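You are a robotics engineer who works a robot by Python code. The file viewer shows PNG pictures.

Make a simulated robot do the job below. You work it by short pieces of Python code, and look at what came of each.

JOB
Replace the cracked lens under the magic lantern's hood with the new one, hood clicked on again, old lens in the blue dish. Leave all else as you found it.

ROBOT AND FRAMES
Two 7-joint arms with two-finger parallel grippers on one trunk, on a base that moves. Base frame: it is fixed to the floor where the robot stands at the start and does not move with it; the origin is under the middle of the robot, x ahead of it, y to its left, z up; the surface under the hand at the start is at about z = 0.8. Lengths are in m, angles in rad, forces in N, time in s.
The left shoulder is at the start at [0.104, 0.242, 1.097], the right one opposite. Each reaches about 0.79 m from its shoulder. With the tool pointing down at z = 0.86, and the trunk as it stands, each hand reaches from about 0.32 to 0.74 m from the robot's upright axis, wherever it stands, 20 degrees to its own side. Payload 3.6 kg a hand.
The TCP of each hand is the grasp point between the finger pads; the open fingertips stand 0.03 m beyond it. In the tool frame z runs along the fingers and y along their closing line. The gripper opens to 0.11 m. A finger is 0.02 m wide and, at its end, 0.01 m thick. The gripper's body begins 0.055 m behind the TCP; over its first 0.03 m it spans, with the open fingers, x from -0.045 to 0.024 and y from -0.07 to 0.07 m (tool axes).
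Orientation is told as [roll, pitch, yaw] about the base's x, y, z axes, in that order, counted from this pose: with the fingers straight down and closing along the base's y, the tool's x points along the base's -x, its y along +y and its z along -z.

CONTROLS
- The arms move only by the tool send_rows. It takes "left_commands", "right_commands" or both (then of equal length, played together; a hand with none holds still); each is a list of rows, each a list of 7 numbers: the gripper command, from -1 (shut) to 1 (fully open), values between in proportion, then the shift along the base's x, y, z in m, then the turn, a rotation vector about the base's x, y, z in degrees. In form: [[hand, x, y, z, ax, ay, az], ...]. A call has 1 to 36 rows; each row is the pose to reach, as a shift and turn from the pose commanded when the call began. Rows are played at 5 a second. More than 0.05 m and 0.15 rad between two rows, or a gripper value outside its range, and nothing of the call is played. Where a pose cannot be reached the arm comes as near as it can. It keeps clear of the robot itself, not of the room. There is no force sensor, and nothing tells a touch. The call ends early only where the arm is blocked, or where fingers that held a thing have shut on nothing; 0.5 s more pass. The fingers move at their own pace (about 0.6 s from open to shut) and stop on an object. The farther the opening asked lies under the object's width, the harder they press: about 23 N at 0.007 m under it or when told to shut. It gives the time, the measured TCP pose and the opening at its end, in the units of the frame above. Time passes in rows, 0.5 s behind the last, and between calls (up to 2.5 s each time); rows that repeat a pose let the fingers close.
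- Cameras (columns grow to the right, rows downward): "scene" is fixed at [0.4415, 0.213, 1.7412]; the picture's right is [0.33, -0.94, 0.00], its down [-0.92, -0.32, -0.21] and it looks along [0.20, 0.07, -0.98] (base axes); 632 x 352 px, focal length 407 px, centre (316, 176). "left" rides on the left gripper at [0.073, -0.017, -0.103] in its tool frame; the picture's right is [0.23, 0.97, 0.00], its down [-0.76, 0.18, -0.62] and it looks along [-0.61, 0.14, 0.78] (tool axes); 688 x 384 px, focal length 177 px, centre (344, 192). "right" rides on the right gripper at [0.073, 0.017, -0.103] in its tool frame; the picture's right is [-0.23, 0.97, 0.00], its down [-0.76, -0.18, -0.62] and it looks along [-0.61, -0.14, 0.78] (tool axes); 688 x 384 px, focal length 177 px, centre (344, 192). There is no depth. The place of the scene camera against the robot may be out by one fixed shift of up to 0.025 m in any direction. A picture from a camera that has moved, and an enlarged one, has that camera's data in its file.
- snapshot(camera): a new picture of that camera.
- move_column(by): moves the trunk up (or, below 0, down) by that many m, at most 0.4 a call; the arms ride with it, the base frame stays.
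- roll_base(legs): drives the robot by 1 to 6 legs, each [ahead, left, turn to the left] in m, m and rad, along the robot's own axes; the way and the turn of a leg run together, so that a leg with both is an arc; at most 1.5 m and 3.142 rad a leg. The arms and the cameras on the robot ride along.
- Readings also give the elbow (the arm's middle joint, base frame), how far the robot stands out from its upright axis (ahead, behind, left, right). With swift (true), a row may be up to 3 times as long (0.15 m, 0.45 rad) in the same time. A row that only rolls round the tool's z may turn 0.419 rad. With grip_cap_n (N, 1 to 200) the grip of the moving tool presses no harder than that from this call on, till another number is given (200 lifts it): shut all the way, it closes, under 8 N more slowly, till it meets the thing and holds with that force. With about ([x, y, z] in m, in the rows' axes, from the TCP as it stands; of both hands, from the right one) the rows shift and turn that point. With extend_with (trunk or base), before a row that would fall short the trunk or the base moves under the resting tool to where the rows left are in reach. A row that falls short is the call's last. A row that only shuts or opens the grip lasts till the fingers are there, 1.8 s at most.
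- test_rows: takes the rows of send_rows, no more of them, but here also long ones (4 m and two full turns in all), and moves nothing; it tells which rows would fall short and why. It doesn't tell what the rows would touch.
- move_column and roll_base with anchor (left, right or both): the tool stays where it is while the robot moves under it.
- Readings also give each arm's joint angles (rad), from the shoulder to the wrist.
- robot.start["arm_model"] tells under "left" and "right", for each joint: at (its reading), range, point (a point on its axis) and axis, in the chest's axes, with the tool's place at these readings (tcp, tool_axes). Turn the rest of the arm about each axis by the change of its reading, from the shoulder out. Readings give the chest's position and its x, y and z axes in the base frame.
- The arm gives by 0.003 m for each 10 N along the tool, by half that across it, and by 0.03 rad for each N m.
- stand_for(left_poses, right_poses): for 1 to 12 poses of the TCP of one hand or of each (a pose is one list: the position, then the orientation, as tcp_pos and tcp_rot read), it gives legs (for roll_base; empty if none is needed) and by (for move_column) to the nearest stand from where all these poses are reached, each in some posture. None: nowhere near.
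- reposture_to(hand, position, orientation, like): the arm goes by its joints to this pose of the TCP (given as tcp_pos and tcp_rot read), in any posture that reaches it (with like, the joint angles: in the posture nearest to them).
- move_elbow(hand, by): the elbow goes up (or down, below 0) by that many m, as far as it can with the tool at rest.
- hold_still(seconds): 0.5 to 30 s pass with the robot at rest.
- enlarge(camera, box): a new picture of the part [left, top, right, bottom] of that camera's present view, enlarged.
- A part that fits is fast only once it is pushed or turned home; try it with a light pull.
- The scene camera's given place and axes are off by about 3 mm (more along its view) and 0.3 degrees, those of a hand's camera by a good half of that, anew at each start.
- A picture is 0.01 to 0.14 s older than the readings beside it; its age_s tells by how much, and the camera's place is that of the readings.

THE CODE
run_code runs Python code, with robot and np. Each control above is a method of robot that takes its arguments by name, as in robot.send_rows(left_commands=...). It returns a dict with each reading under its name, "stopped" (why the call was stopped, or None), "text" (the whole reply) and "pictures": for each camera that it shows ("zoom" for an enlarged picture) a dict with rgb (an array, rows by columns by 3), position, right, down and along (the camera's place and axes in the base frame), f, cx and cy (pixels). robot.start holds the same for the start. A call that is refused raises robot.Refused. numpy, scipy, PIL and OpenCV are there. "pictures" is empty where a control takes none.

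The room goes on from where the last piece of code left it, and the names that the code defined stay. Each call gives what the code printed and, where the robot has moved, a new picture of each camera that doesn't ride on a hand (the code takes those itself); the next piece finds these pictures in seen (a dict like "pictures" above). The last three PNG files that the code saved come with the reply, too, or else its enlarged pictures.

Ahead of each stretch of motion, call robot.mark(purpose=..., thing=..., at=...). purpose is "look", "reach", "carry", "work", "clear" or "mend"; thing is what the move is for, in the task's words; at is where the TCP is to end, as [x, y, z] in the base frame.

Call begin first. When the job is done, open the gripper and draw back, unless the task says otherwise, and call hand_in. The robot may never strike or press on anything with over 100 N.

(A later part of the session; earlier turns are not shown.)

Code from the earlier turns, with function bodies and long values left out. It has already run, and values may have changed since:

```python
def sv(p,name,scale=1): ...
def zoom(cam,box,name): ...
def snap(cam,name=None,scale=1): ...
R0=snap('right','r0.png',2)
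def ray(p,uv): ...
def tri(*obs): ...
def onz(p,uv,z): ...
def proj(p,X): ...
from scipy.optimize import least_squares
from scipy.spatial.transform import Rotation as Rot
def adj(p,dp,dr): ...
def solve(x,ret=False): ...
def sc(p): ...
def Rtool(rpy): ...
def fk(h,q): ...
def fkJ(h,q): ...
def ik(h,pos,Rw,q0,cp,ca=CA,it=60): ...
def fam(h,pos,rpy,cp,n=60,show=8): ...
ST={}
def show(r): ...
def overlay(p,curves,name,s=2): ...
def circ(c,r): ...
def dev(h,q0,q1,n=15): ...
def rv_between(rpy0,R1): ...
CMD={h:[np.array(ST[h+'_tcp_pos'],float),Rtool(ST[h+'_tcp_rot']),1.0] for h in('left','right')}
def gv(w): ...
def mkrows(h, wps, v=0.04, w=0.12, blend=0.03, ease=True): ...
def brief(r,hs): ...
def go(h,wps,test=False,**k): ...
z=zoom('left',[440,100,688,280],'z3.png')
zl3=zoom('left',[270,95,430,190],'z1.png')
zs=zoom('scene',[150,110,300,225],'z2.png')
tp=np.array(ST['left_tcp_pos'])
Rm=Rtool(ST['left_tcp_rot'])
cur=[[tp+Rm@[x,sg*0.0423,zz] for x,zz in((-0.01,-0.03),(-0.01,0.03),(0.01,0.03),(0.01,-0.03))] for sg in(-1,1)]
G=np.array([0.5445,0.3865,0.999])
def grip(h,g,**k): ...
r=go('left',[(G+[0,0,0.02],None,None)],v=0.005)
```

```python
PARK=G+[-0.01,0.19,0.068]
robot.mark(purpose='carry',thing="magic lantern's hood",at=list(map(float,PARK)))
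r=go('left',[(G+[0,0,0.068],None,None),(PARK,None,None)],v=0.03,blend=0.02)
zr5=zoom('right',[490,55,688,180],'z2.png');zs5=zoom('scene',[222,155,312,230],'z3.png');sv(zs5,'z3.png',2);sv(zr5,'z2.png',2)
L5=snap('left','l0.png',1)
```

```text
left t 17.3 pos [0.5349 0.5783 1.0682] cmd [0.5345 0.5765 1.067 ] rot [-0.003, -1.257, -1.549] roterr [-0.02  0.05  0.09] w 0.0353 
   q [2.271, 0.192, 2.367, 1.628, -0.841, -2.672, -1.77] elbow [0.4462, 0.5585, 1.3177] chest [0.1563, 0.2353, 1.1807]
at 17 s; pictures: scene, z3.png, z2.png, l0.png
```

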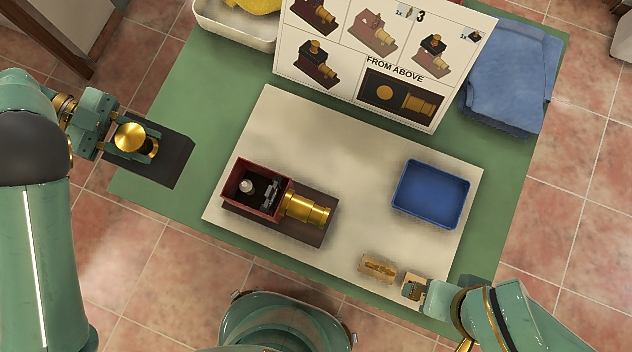

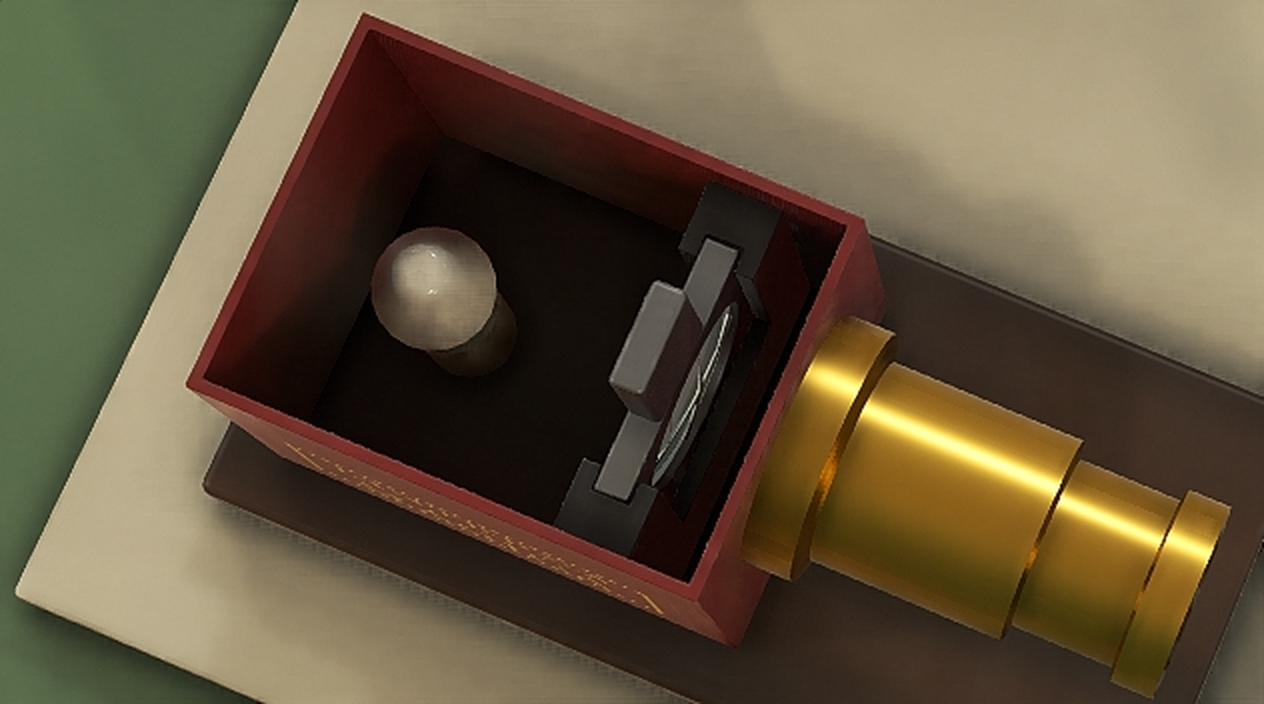

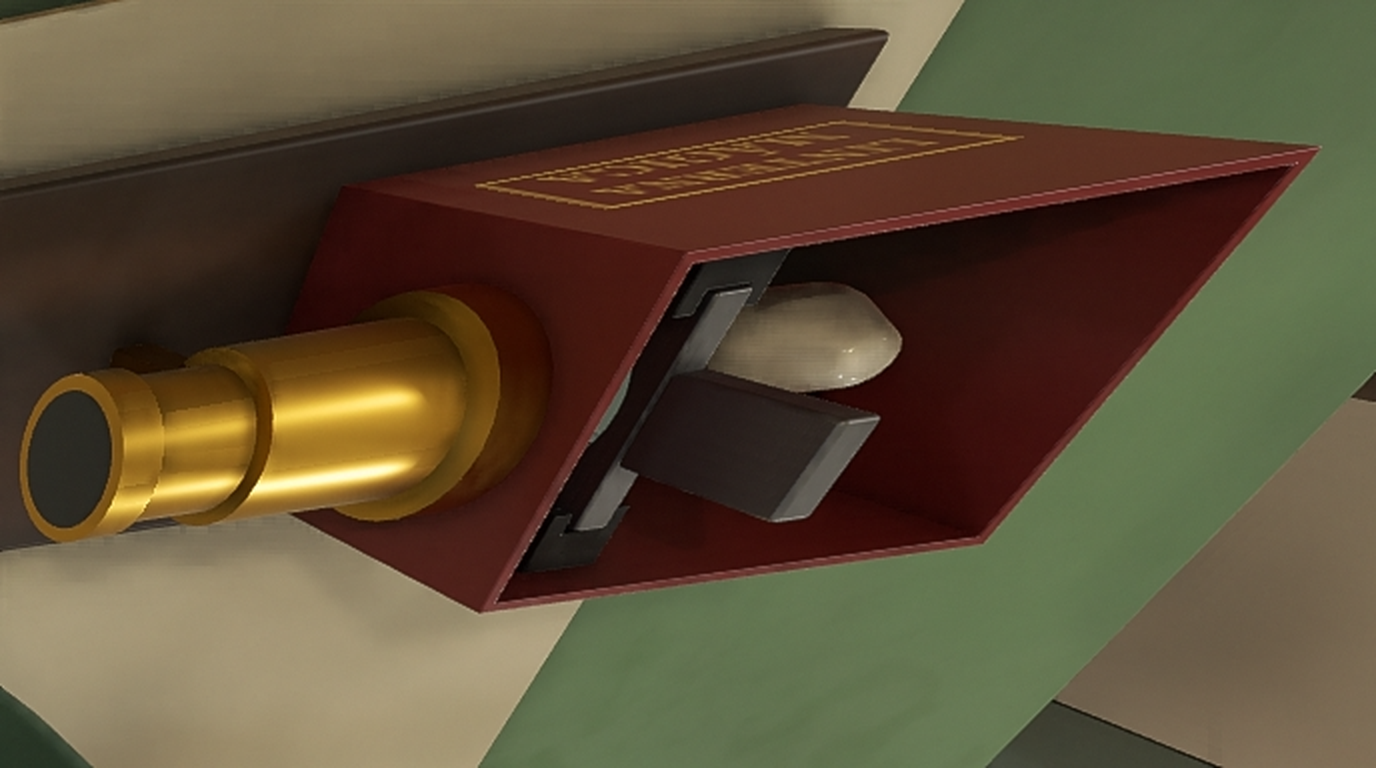

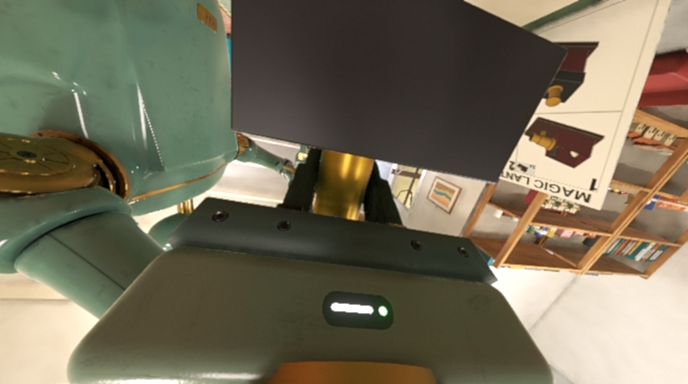

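```python
h2=lambda a:(a[0]/2,a[1]/2)
OLD={'tab':([(655,279),(688,292),(641,395),(608,382)],[(808,518),(772,522),(843,419),(880,415)]),
'sh':([(706,238),(740,250),(626,502),(594,489)],[(606,527),(573,531),(717,295),(753,288)]),
'rim':([(364,13),(864,219),(697,600),(186,385)],[(985,543),(481,612),(686,253),(1322,146)])}
for n,(a,b) in OLD.items():
    T=[tri((sc(zs5),h2(u)),(zr5,h2(v))) for u,v in zip(a,b)];X=np.array([t[0] for t in T])
    print(n,X,[round(t[1][0],4) for t in T],'c',X.mean(0))
    Y=np.array([onz(sc(zs5),h2(u),X[:,2].mean()) for u in a]);d=Y[0]+Y[1]-Y[2]-Y[3];e=Y[0]+Y[3]-Y[1]-Y[2]
    print('  scene-only c',Y.mean(0),'len',np.linalg.norm(d)/2,np.linalg.norm(e)/2,'yaw',np.degrees(np.arctan2(d[1],d[0])),np.degrees(np.arctan2(-e[0],e[1])))
zz=zoom('scene',[255,170,295,215],'z1.png');sv((255*(zz['rgb']/255.)**0.55),'z1.png',2)
zz2=zoom('right',[555,85,630,150],'z2.png');sv((255*(zz2['rgb']/255.)**0.55),'z2.png',2)
zn=zoom('right',[355,85,420,128],'z3.png');sv(zn,'z3.png',2)
```

```text
tab [[0.554  0.3574 0.956 ]
 [0.5536 0.3501 0.9558]
 [0.5302 0.3517 0.9552]
 [0.5307 0.359  0.9554]] [np.float64(0.0003), np.float64(0.0001), np.float64(0.0), np.float64(0.0003)] c [0.5421 0.3545 0.9556]
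  scene-only c [0.542  0.3546 0.9556] len 0.023461842637051523 0.007401570398511218 yaw -3.7271913010816515 -2.265130223800038
sh [[0.5717 0.3565 0.9183]
 [0.5714 0.3488 0.918 ]
 [0.512  0.3524 0.9186]
 [0.5123 0.3599 0.9185]] [np.float64(0.0004), np.float64(0.0001), np.float64(0.0006), np.float64(0.0005)] c [0.5419 0.3544 0.9184]
  scene-only c [0.5415 0.3545 0.9184] len 0.05970463651501964 0.00769656852388754 yaw -3.479840911744654 -1.4737809389681553
rim [[0.592  0.4426 0.9289]
 [0.585  0.3244 0.9281]
 [0.4963 0.3295 0.9283]
 [0.5033 0.4483 0.9287]] [np.float64(0.0003), np.float64(0.0001), np.float64(0.0001), np.float64(0.0003)] c [0.5442 0.3862 0.9285]
  scene-only c [0.544  0.3863 0.9285] len 0.088896274157863 0.1188251216438221 yaw -3.462932645285403 -3.3425622954779297
at 17 s; pictures: z1.png, z2.png, z3.png
```

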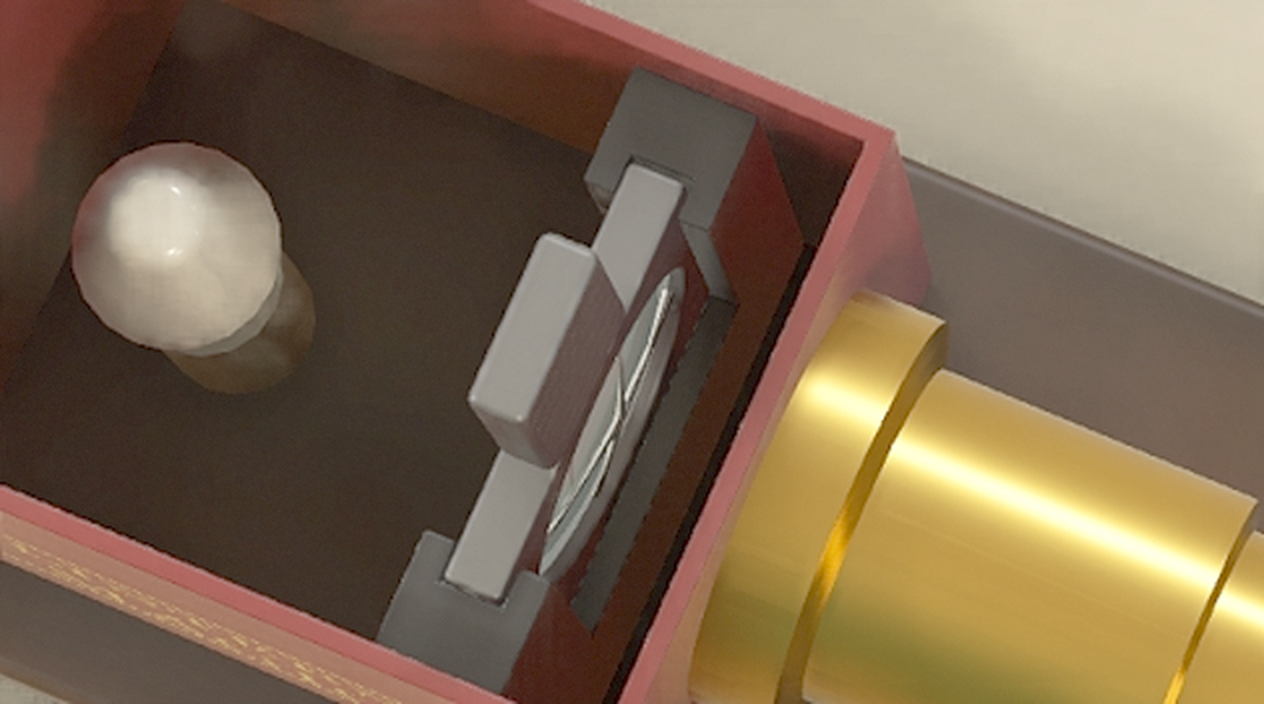

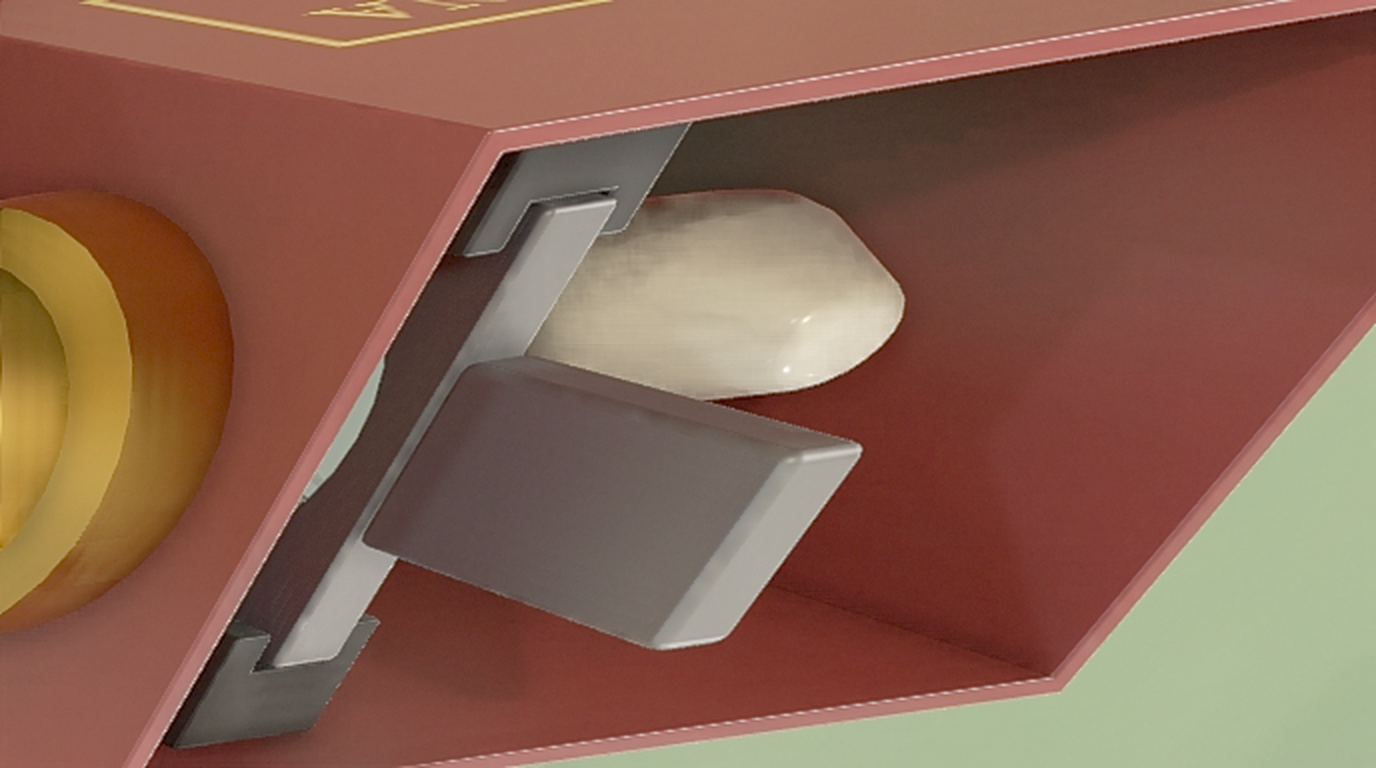

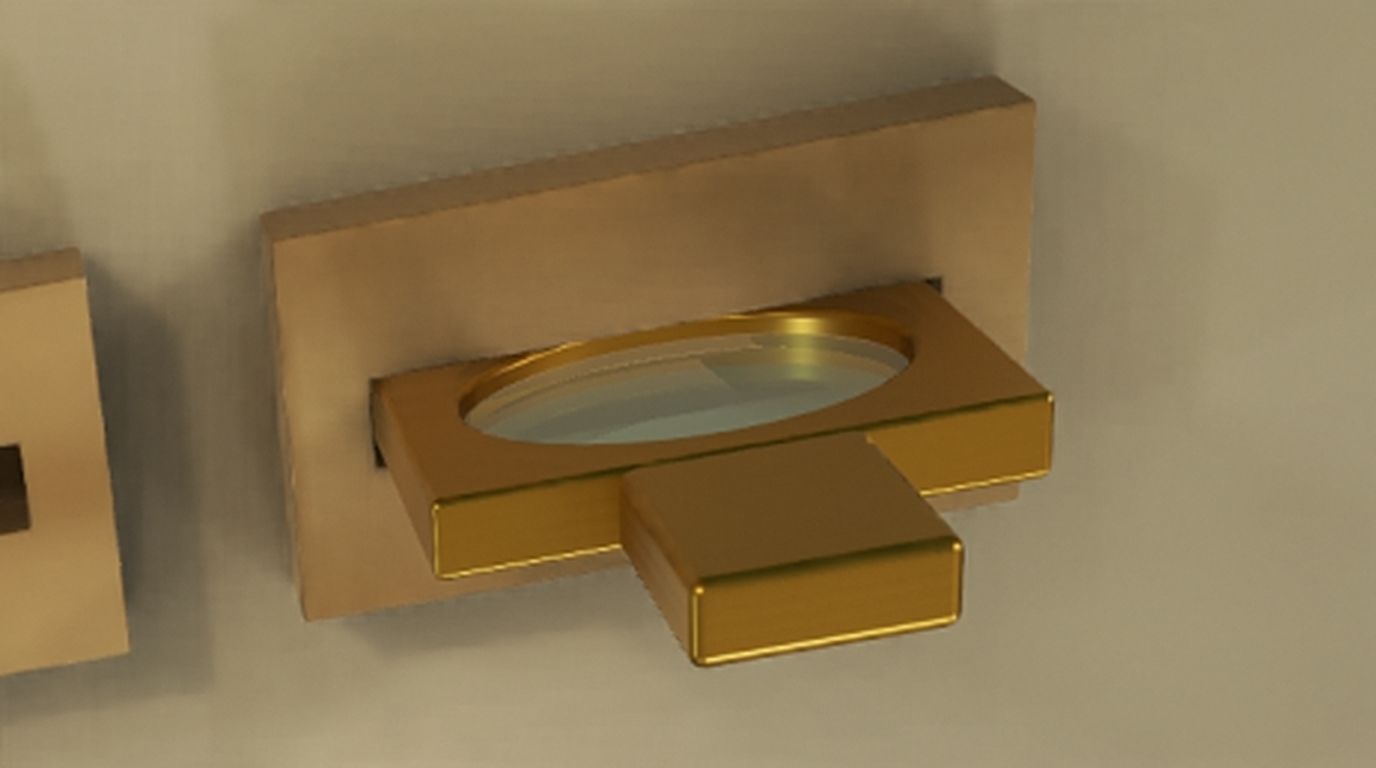

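```python
yw=np.radians(-3.4);RL=Rtool([0,0,yw]);OL=np.array([0.5418,0.3545,0.959])
CMD['right']=[np.array(ST['right_tcp_pos'],float),Rtool(ST['right_tcp_rot']),1.0]
robot.mark(purpose='reach',thing='cracked lens',at=list(map(float,OL)))
r=go('right',[(OL+[0,-0.02,0.065],RL,gv(0.024)),(OL+[0,0,0.04],None,None)],v=0.04,blend=0.025)
R6=snap('right','r0.png',2);zr6=zoom('right',[280,90,420,210],'z2.png');sv(zr6,'z2.png',2);ST6=dict(ST)
```

```text
right t 20.3 pos [0.5406 0.3557 0.9971] cmd [0.5418 0.3545 0.999 ] rot [0.001, -0.003, -0.056] roterr [ 0.05 -0.17  0.19] w 0.0239 
   q [1.97, -0.185, -1.838, 1.309, -1.726, 1.6, -2.136] elbow [0.4689, 0.0796, 1.2428] chest [0.1564, 0.2357, 1.1807]
at 20 s; pictures: scene, r0.png, z2.png
```

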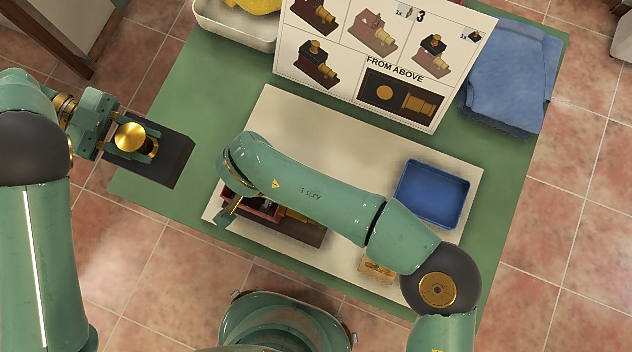

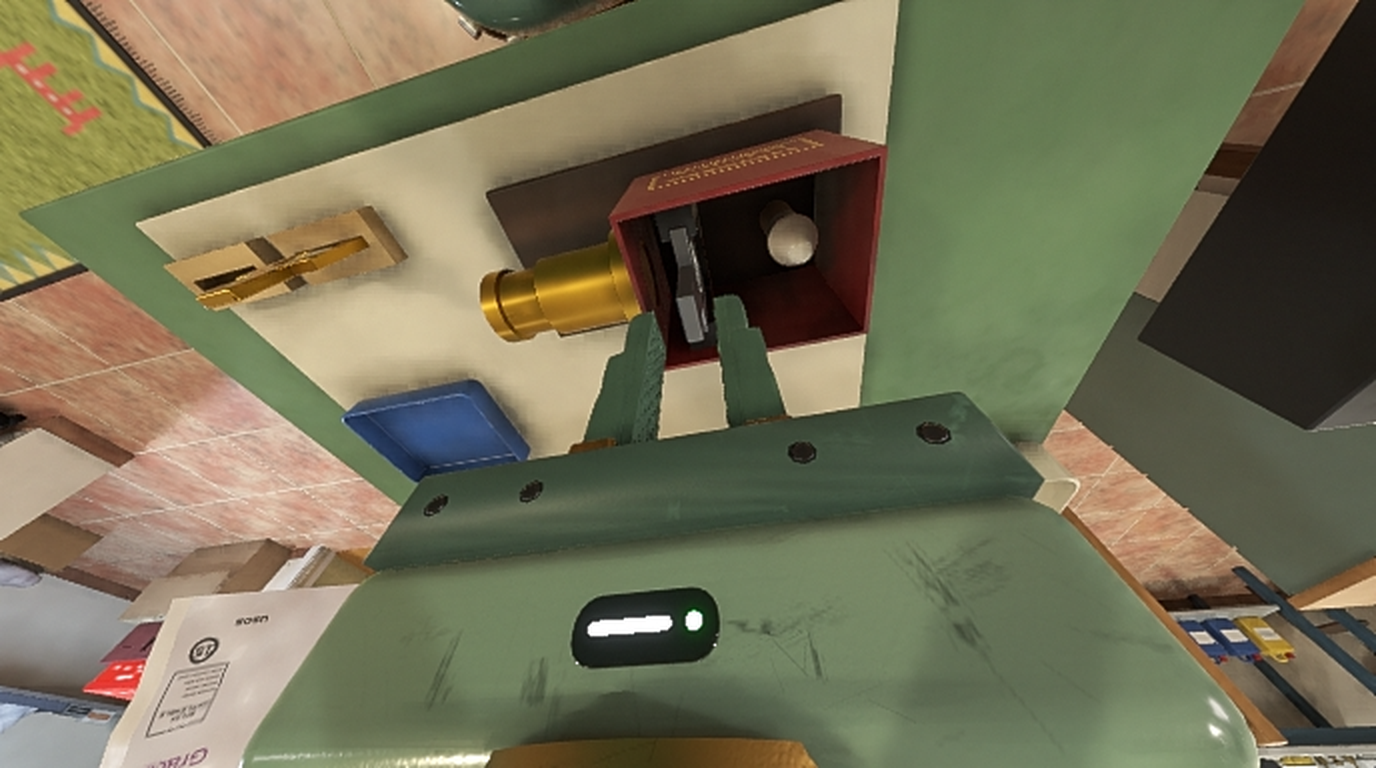

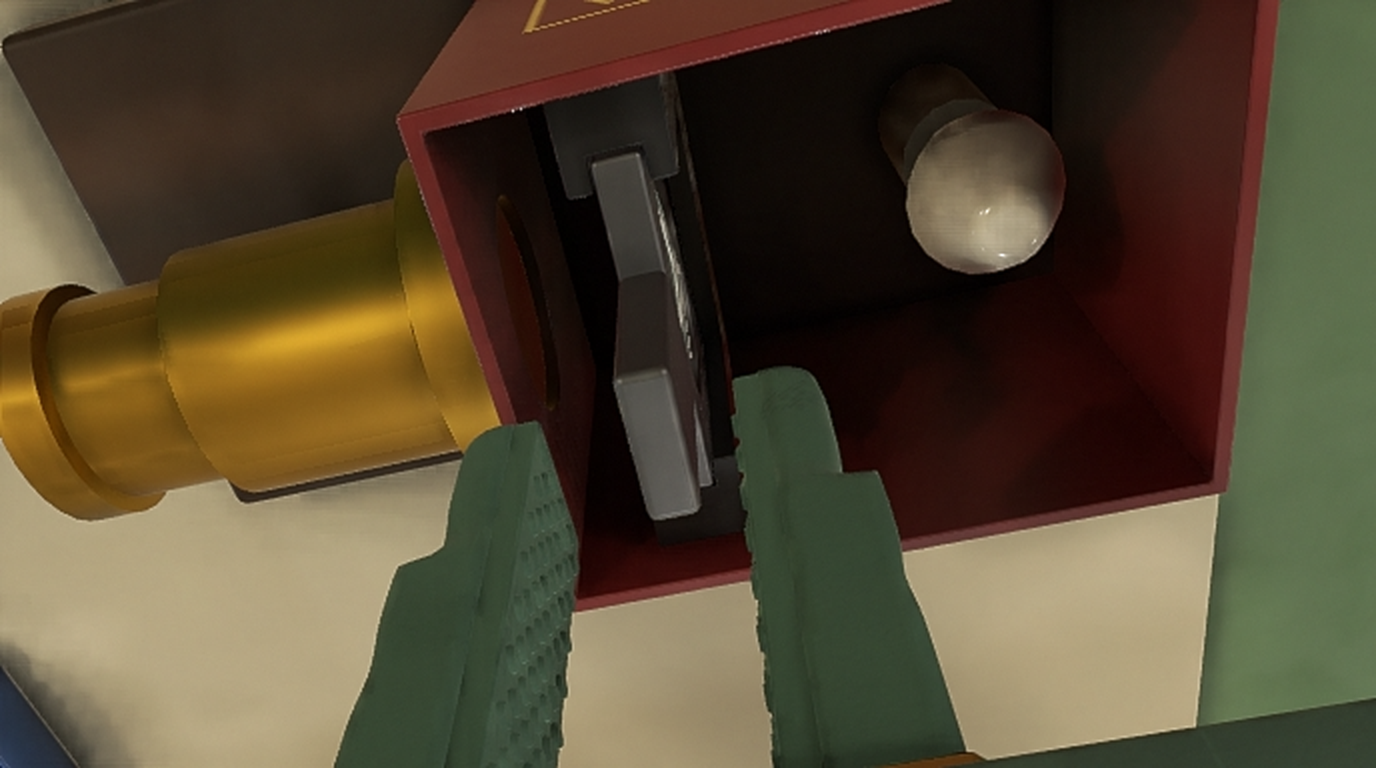

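```python
def intool(p,st,h='right'):
    Rm=Rtool(st[h+'_tcp_rot']);t=np.array(st[h+'_tcp_pos']);q=dict(p)
    q['position']=Rm.T@(p['position']-t)
    for k in('right','down','along'):q[k]=Rm.T@p[k]
    return q
for p,st in((R0,robot.start),(R6,ST6)):
    q=intool(p,st);print([q[k] for k in('position','right','down','along')])
CT={k:intool(R6,ST6)[k] for k in('position','right','down','along')}
def tc(p):q=dict(p);q.update(CT);return q
print('finger tips',onz(tc(zr6),h2((538,421)),0.03),onz(tc(zr6),h2((734,378)),0.03),onz(tc(zr6),h2((578,540)),0.03))
def pnp(obs,t0,R0_=np.diag([-1,1,-1.]),wr=0.003):
    # pose of object frame in tool frame, rotation held near R0_ by prior wr
    def f(x):
        Rm=Rot.from_rotvec(x[3:]).as_matrix()@R0_
        return np.r_[np.concatenate([(proj(tc(p),x[:3]+Rm@np.array(X))-np.array(uv))/p['f']/0.0012 for p,uv,X in obs]),x[3:]/wr]
    s=least_squares(f,np.r_[t0,0,0,0]);return s.x[:3],np.degrees(s.x[3:]),np.round(s.fun,1)
obs=[(zr6,h2((397,119)),(-.0445,-.0276,.0101)),(zr6,h2((1227,491)),(.0445,.0912,.0101)),(R6,h2((886,146)),(-.0445,.0912,.0101)),
(zr6,h2((614,379)),(-.012,-.004,.0372)),(zr6,h2((667,369)),(-.012,.004,.0372)),(zr6,h2((701,513)),(.012,.004,.0372)),(zr6,h2((652,520)),(.012,-.004,.0372)),
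(zr6,h2((591,161)),(-.03,-.004,0)),(zr6,h2((640,151)),(-.03,.004,0)),(zr6,h2((715,485)),(.03,.004,0))]
print(pnp(obs,[0,0,0.08]));print(pnp(obs,[0,0,0.08],wr=1))
for uv,u2 in zip([(701,513),(652,520),(614,379),(667,369)],OLD['tab'][1]):print(tri((zr6,h2(uv)),(zr5,h2(u2))))
```

```text
[array([ 0.0754,  0.0155, -0.1018]), array([-0.2261,  0.9742, -0.0016]), array([-0.76  , -0.1773, -0.6253]), array([-0.6094, -0.1402,  0.7803])]
[array([ 0.0739,  0.016 , -0.1029]), array([-0.229 ,  0.9734,  0.0003]), array([-0.7622, -0.1791, -0.6221]), array([-0.6054, -0.1427,  0.783 ])]
finger tips [ 0.0116 -0.0135  0.03  ] [0.0117 0.0122 0.03  ] [-0.0071 -0.0134  0.03  ]
(array([-0.0018, -0.0004,  0.0792]), array([-0.159 ,  0.2437,  0.1604]), array([ 0.7,  0.4, -0.9, -1.3,  1.2,  0.1, -2. , -1.4,  1. , -3.1,  1.6,
       -0.6, -0.9,  1.9, -1.3,  2.4,  0. ,  0.6,  0.3,  1.5, -0.9,  1.4,
        0.9]))
(array([-0.0018, -0.0004,  0.0796]), array([-0.4267,  0.6463,  0.1376]), array([ 1. ,  0.6, -1.3, -1.8,  2. ,  0.5, -2.3, -0.7,  0.6, -2.4,  1.2,
       -0.6, -1.1,  1.7, -1.1,  2.1,  0.2,  0.3,  0.4,  0.3, -0. ,  0. ,
        0. ]))
(array([0.5547, 0.3581, 0.9554]), array([0., 0.]))
(array([0.554 , 0.3507, 0.9553]), array([0., 0.]))
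(array([0.5306, 0.3521, 0.955 ]), array([0.0002, 0.0002]))
(array([0.5314, 0.3595, 0.9549]), array([0.0001, 0.0001]))
at 20 s; pictures: none, as the robot has not moved
```

```python
OL=np.array([0.5432,0.3546,0.959])
r=go('right',[(OL,None,None)],v=0.02)
if r and not r['stopped']:
    R7a=snap('right')
    r=grip('right',-1);ST7=dict(ST)
    R7=snap('right','r0.png',1);zr7=zoom('right',[280,90,420,210],'z2.png');sv(255*(zr7['rgb']/255.)**0.6,'z2.png',2)
    zr7b=zoom('right',[315,110,375,170],'z3.png');sv(255*(zr7b['rgb']/255.)**0.6,'z3.png',2)
    for p in(R6,R7a,R7,zr7):print(p['position'],p['along'],p['right'])
```

```text
right t 21.4 pos [0.542  0.3551 0.958 ] cmd [0.5432 0.3546 0.959 ] rot [-0.001, -0.003, -0.056] roterr [-0.07 -0.17  0.19] w 0.0239 
   q [1.897, -0.195, -1.88, 1.304, -1.759, 1.536, -2.1] elbow [0.4754, 0.0814, 1.2213] chest [0.1564, 0.2357, 1.1806]
right t 22.1 pos [0.5422 0.3538 0.9588] cmd [0.5432 0.3546 0.959 ] rot [0.002, -0.001, -0.059] roterr [ 0.11 -0.06  0.02] w 0.0075 
   q [1.897, -0.194, -1.88, 1.302, -1.759, 1.536, -2.101] elbow [0.4754, 0.0814, 1.2213] chest [0.1563, 0.2357, 1.1807]
[0.4674 0.3757 1.0998] [ 0.5989 -0.1757 -0.7813] [0.2831 0.9591 0.0014]
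[0.4689 0.3744 1.0605] [ 0.5998 -0.1769 -0.7804] [0.2831 0.9591 0.0002]
[0.4685 0.375  1.0609] [ 0.6001 -0.1751 -0.7805] [0.2828 0.9592 0.0022]
[0.4685 0.375  1.0609] [ 0.6001 -0.1751 -0.7805] [0.2828 0.9592 0.0022]
at 22 s; pictures: scene, r0.png, z2.png, z3.png
```

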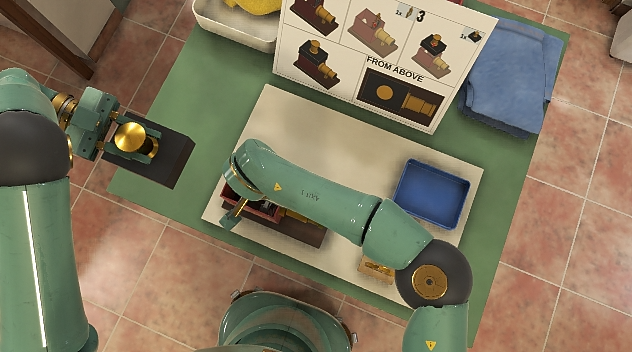

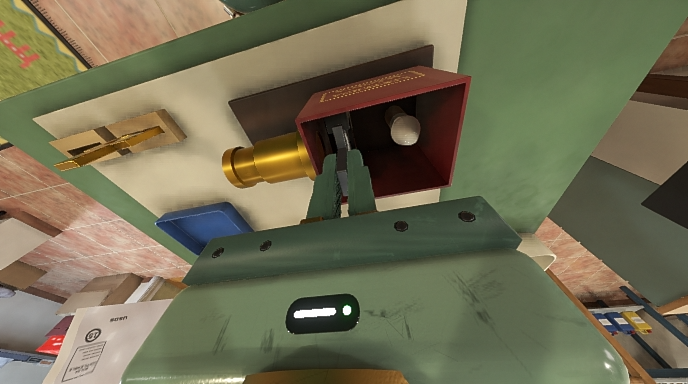

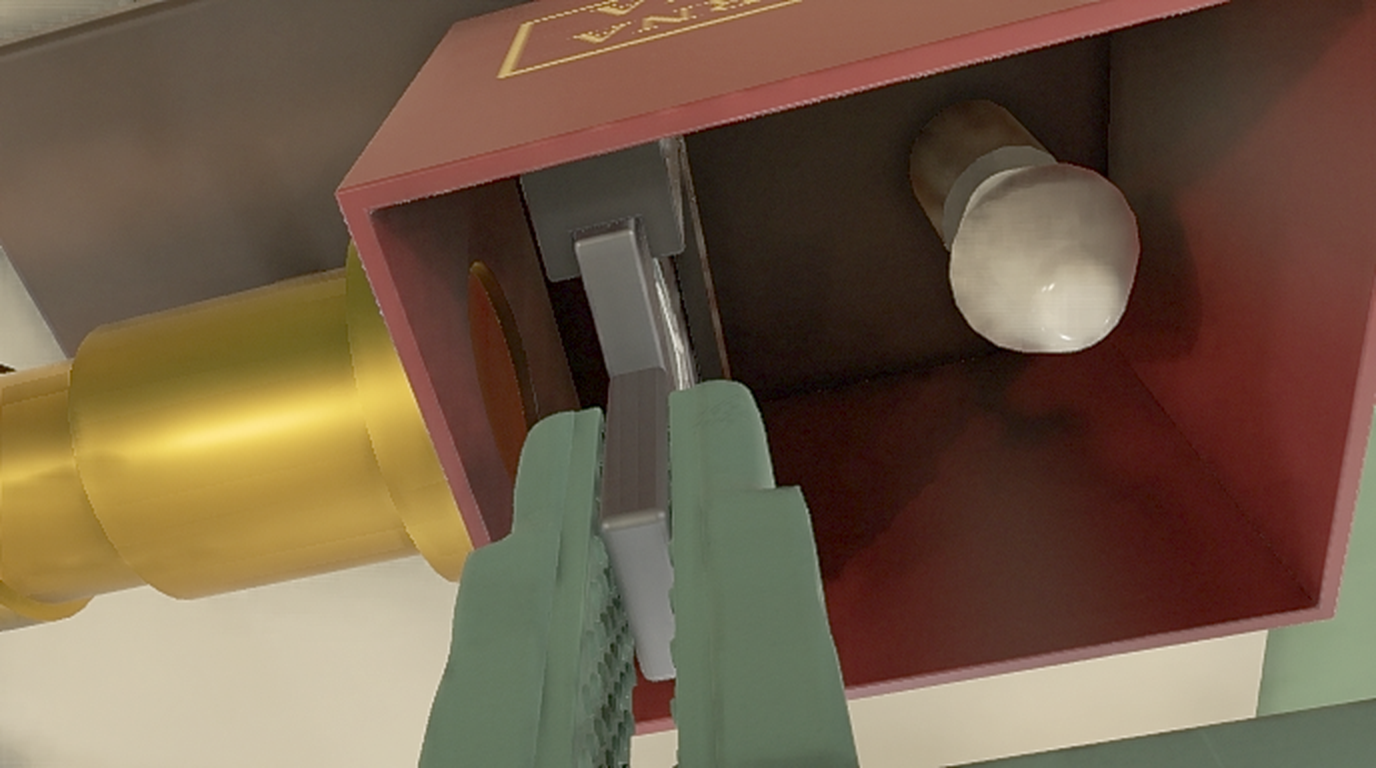

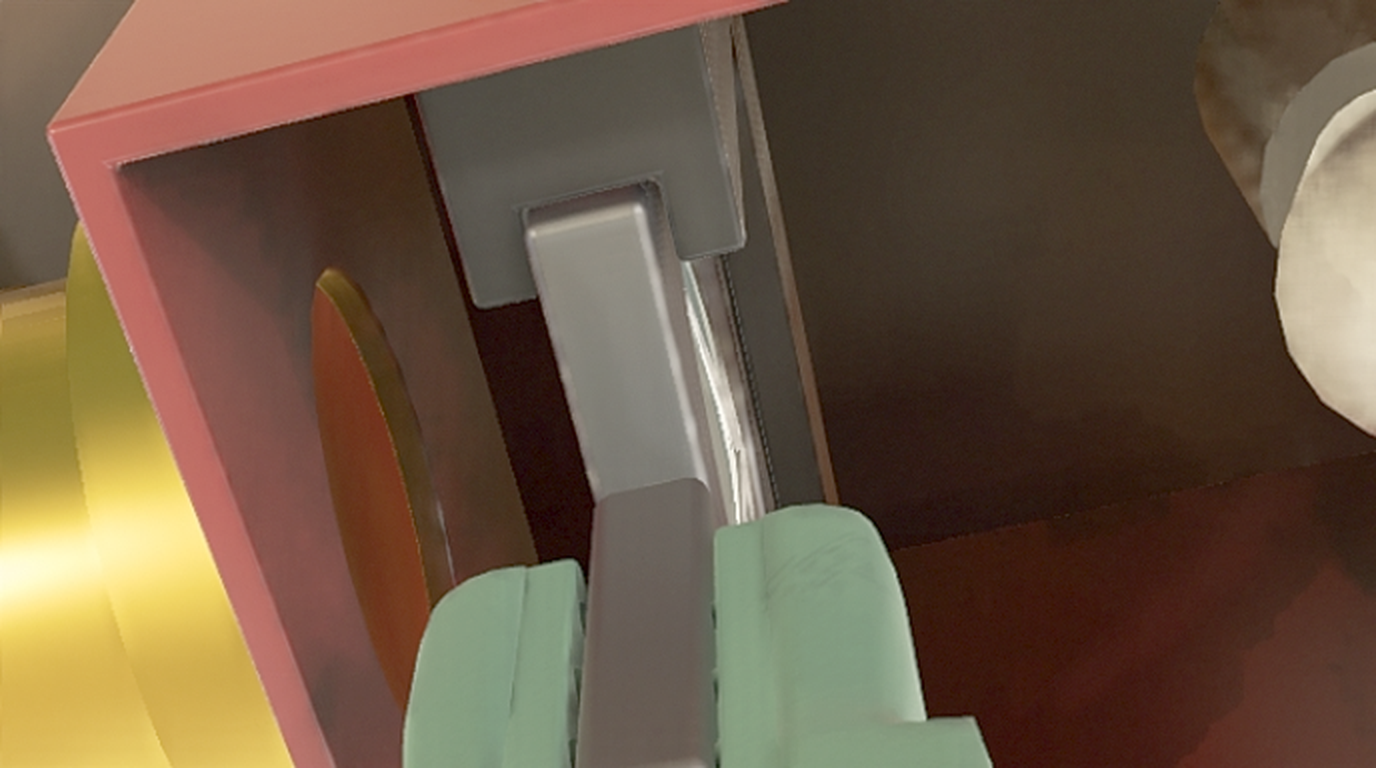

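```python
robot.mark(purpose='work',thing='cracked lens',at=list(map(float,OL+[0,0,0.066])))
rows=[[-1,0,0,z,0,0,0] for z in (0.003,0.008,0.016,0.028,0.043,0.058,0.066)]
r=robot.send_rows(right_commands=rows);CMD['right'][0]=OL+[0,0,0.066];brief(r,['right']);ST8=dict(ST)
def gam(p,n,s=2):sv(255*(p['rgb']/255.)**0.6,n,s)
R8=snap('right','r0.png',1);zr8=zoom('right',[280,90,420,210],'z2.png');gam(zr8,'z2.png')
zr8b=zoom('right',[312,90,372,165],'z3.png');gam(zr8b,'z3.png')
print(R8['position'],R8['along'],R8['right'])
```

```text
right t 23.9 pos [0.5411 0.354  1.024 ] cmd [0.5432 0.3546 1.025 ] rot [-0.001, -0.001, -0.057] roterr [-0.06 -0.05  0.13] w 0.0075 
   q [2.026, -0.182, -1.817, 1.297, -1.693, 1.644, -2.175] elbow [0.4659, 0.0783, 1.2607] chest [0.1565, 0.2357, 1.1806]
[0.4691 0.3755 1.1254] [ 0.5973 -0.1771 -0.7822] [ 0.2842  0.9588 -0.0001]
at 24 s; pictures: scene, r0.png, z2.png, z3.png
```

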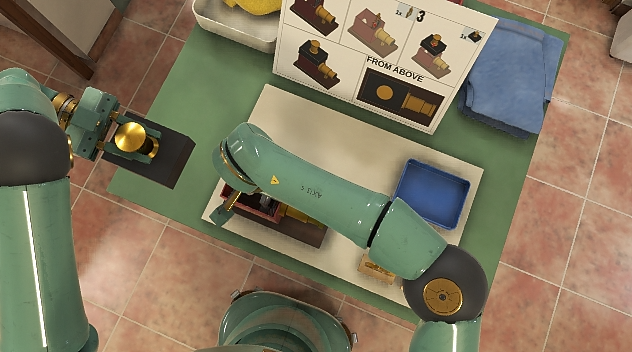

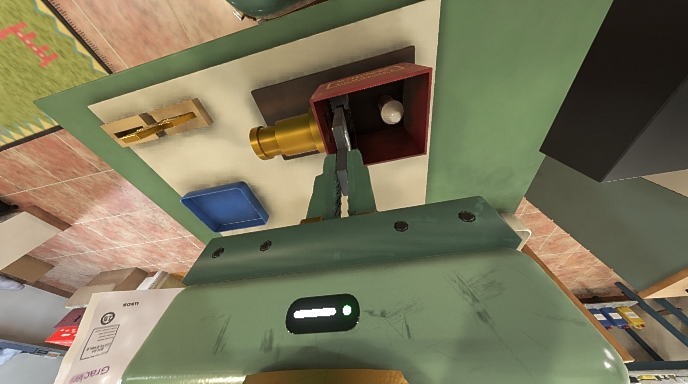

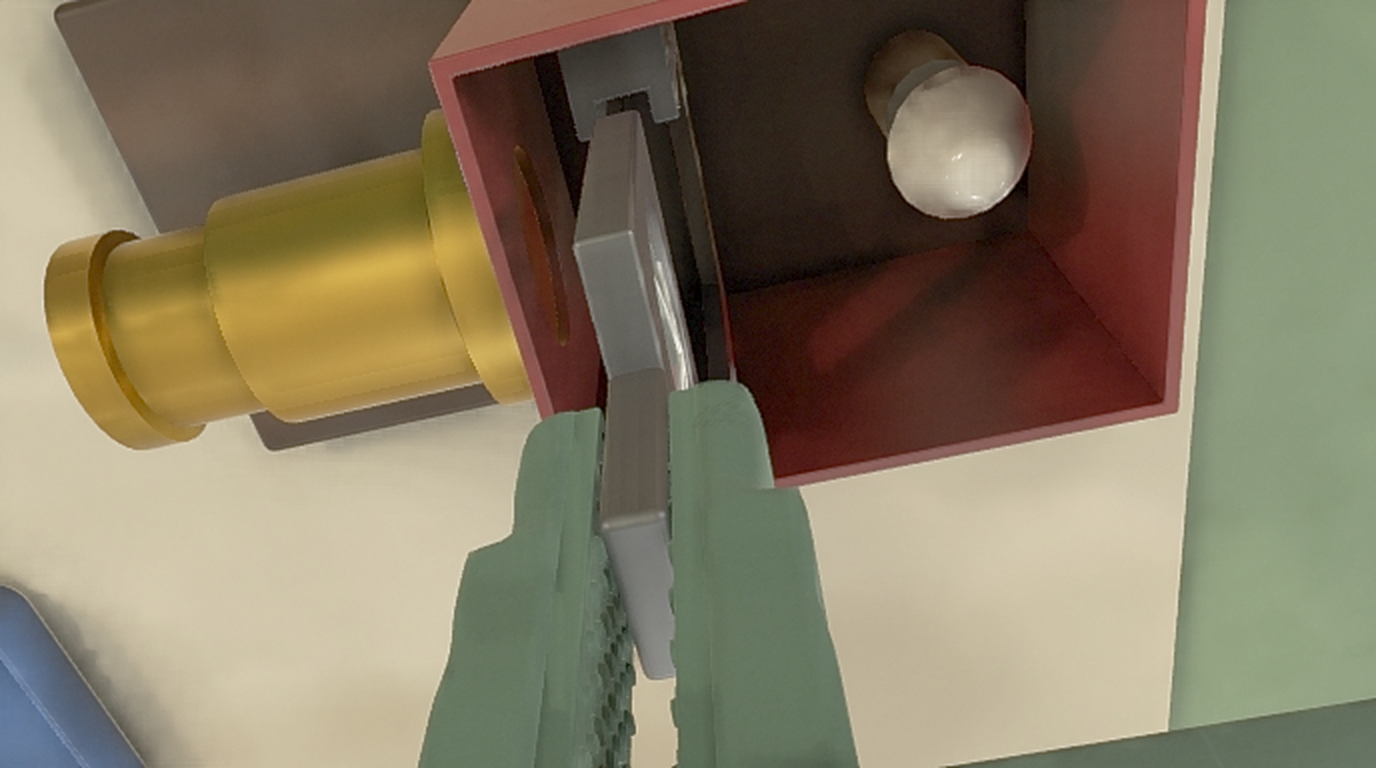

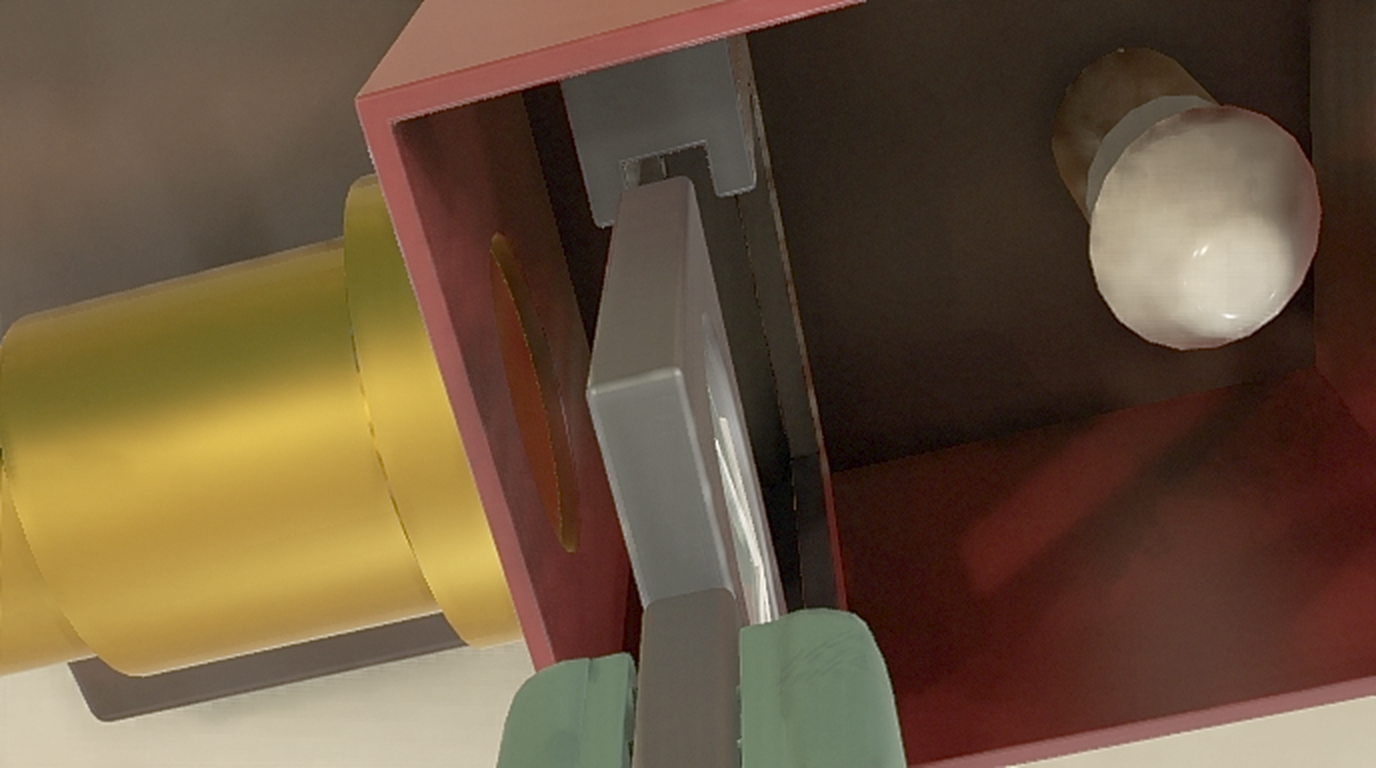

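```python
obsO=[(zr8,h2((602,526)),(-.012,-.004,.0372)),(zr8,h2((665,514)),(-.012,.004,.0372)),(zr8,h2((644,679)),(.012,-.004,.0372)),
(zr8b,h2((587,392)),(-.03,-.004,0)),(zr8b,h2((681,372)),(-.03,.004,0)),(zr8b,h2((645,606)),(-.012,-.004,0)),(zr8b,h2((731,587)),(-.012,.004,0))]
t,rv_,e=pnp(obsO,[0,0,0.04],wr=0.005);print(t,rv_,e)
Rm=Rot.from_rotvec(np.radians(rv_)).as_matrix()@np.diag([-1,1,-1.])
for uv in((623,191),(691,177)):
    o,d=ray(tc(zr8b),h2(uv));o=Rm.T@(o-t);d=Rm.T@d;print('bottom',o+d*(-0.03-o[0])/d[0])
zd1=zoom('right',[172,175,278,240],'z1.png');gam(zd1,'z1.png')
zd2=zoom('scene',[385,152,478,236],'z2.png');gam(zd2,'z2.png')
zn2=zoom('right',[95,90,220,155],'z3.png');sv(zn2,'z3.png',2)
```

```text
[-0.002  -0.001   0.0424] [-0.2506  0.6696  0.3303] [-3.2 -1.4  1.9 -2.6  1.5  2.9 -0.5  2.8  1.2  1.7 -1.6 -1.5  0.7 -1.6
 -0.9  2.3  1.2]
bottom [-0.03   -0.0034 -0.0615]
bottom [-0.03    0.004  -0.0604]
at 24 s; pictures: z1.png, z2.png, z3.png
```

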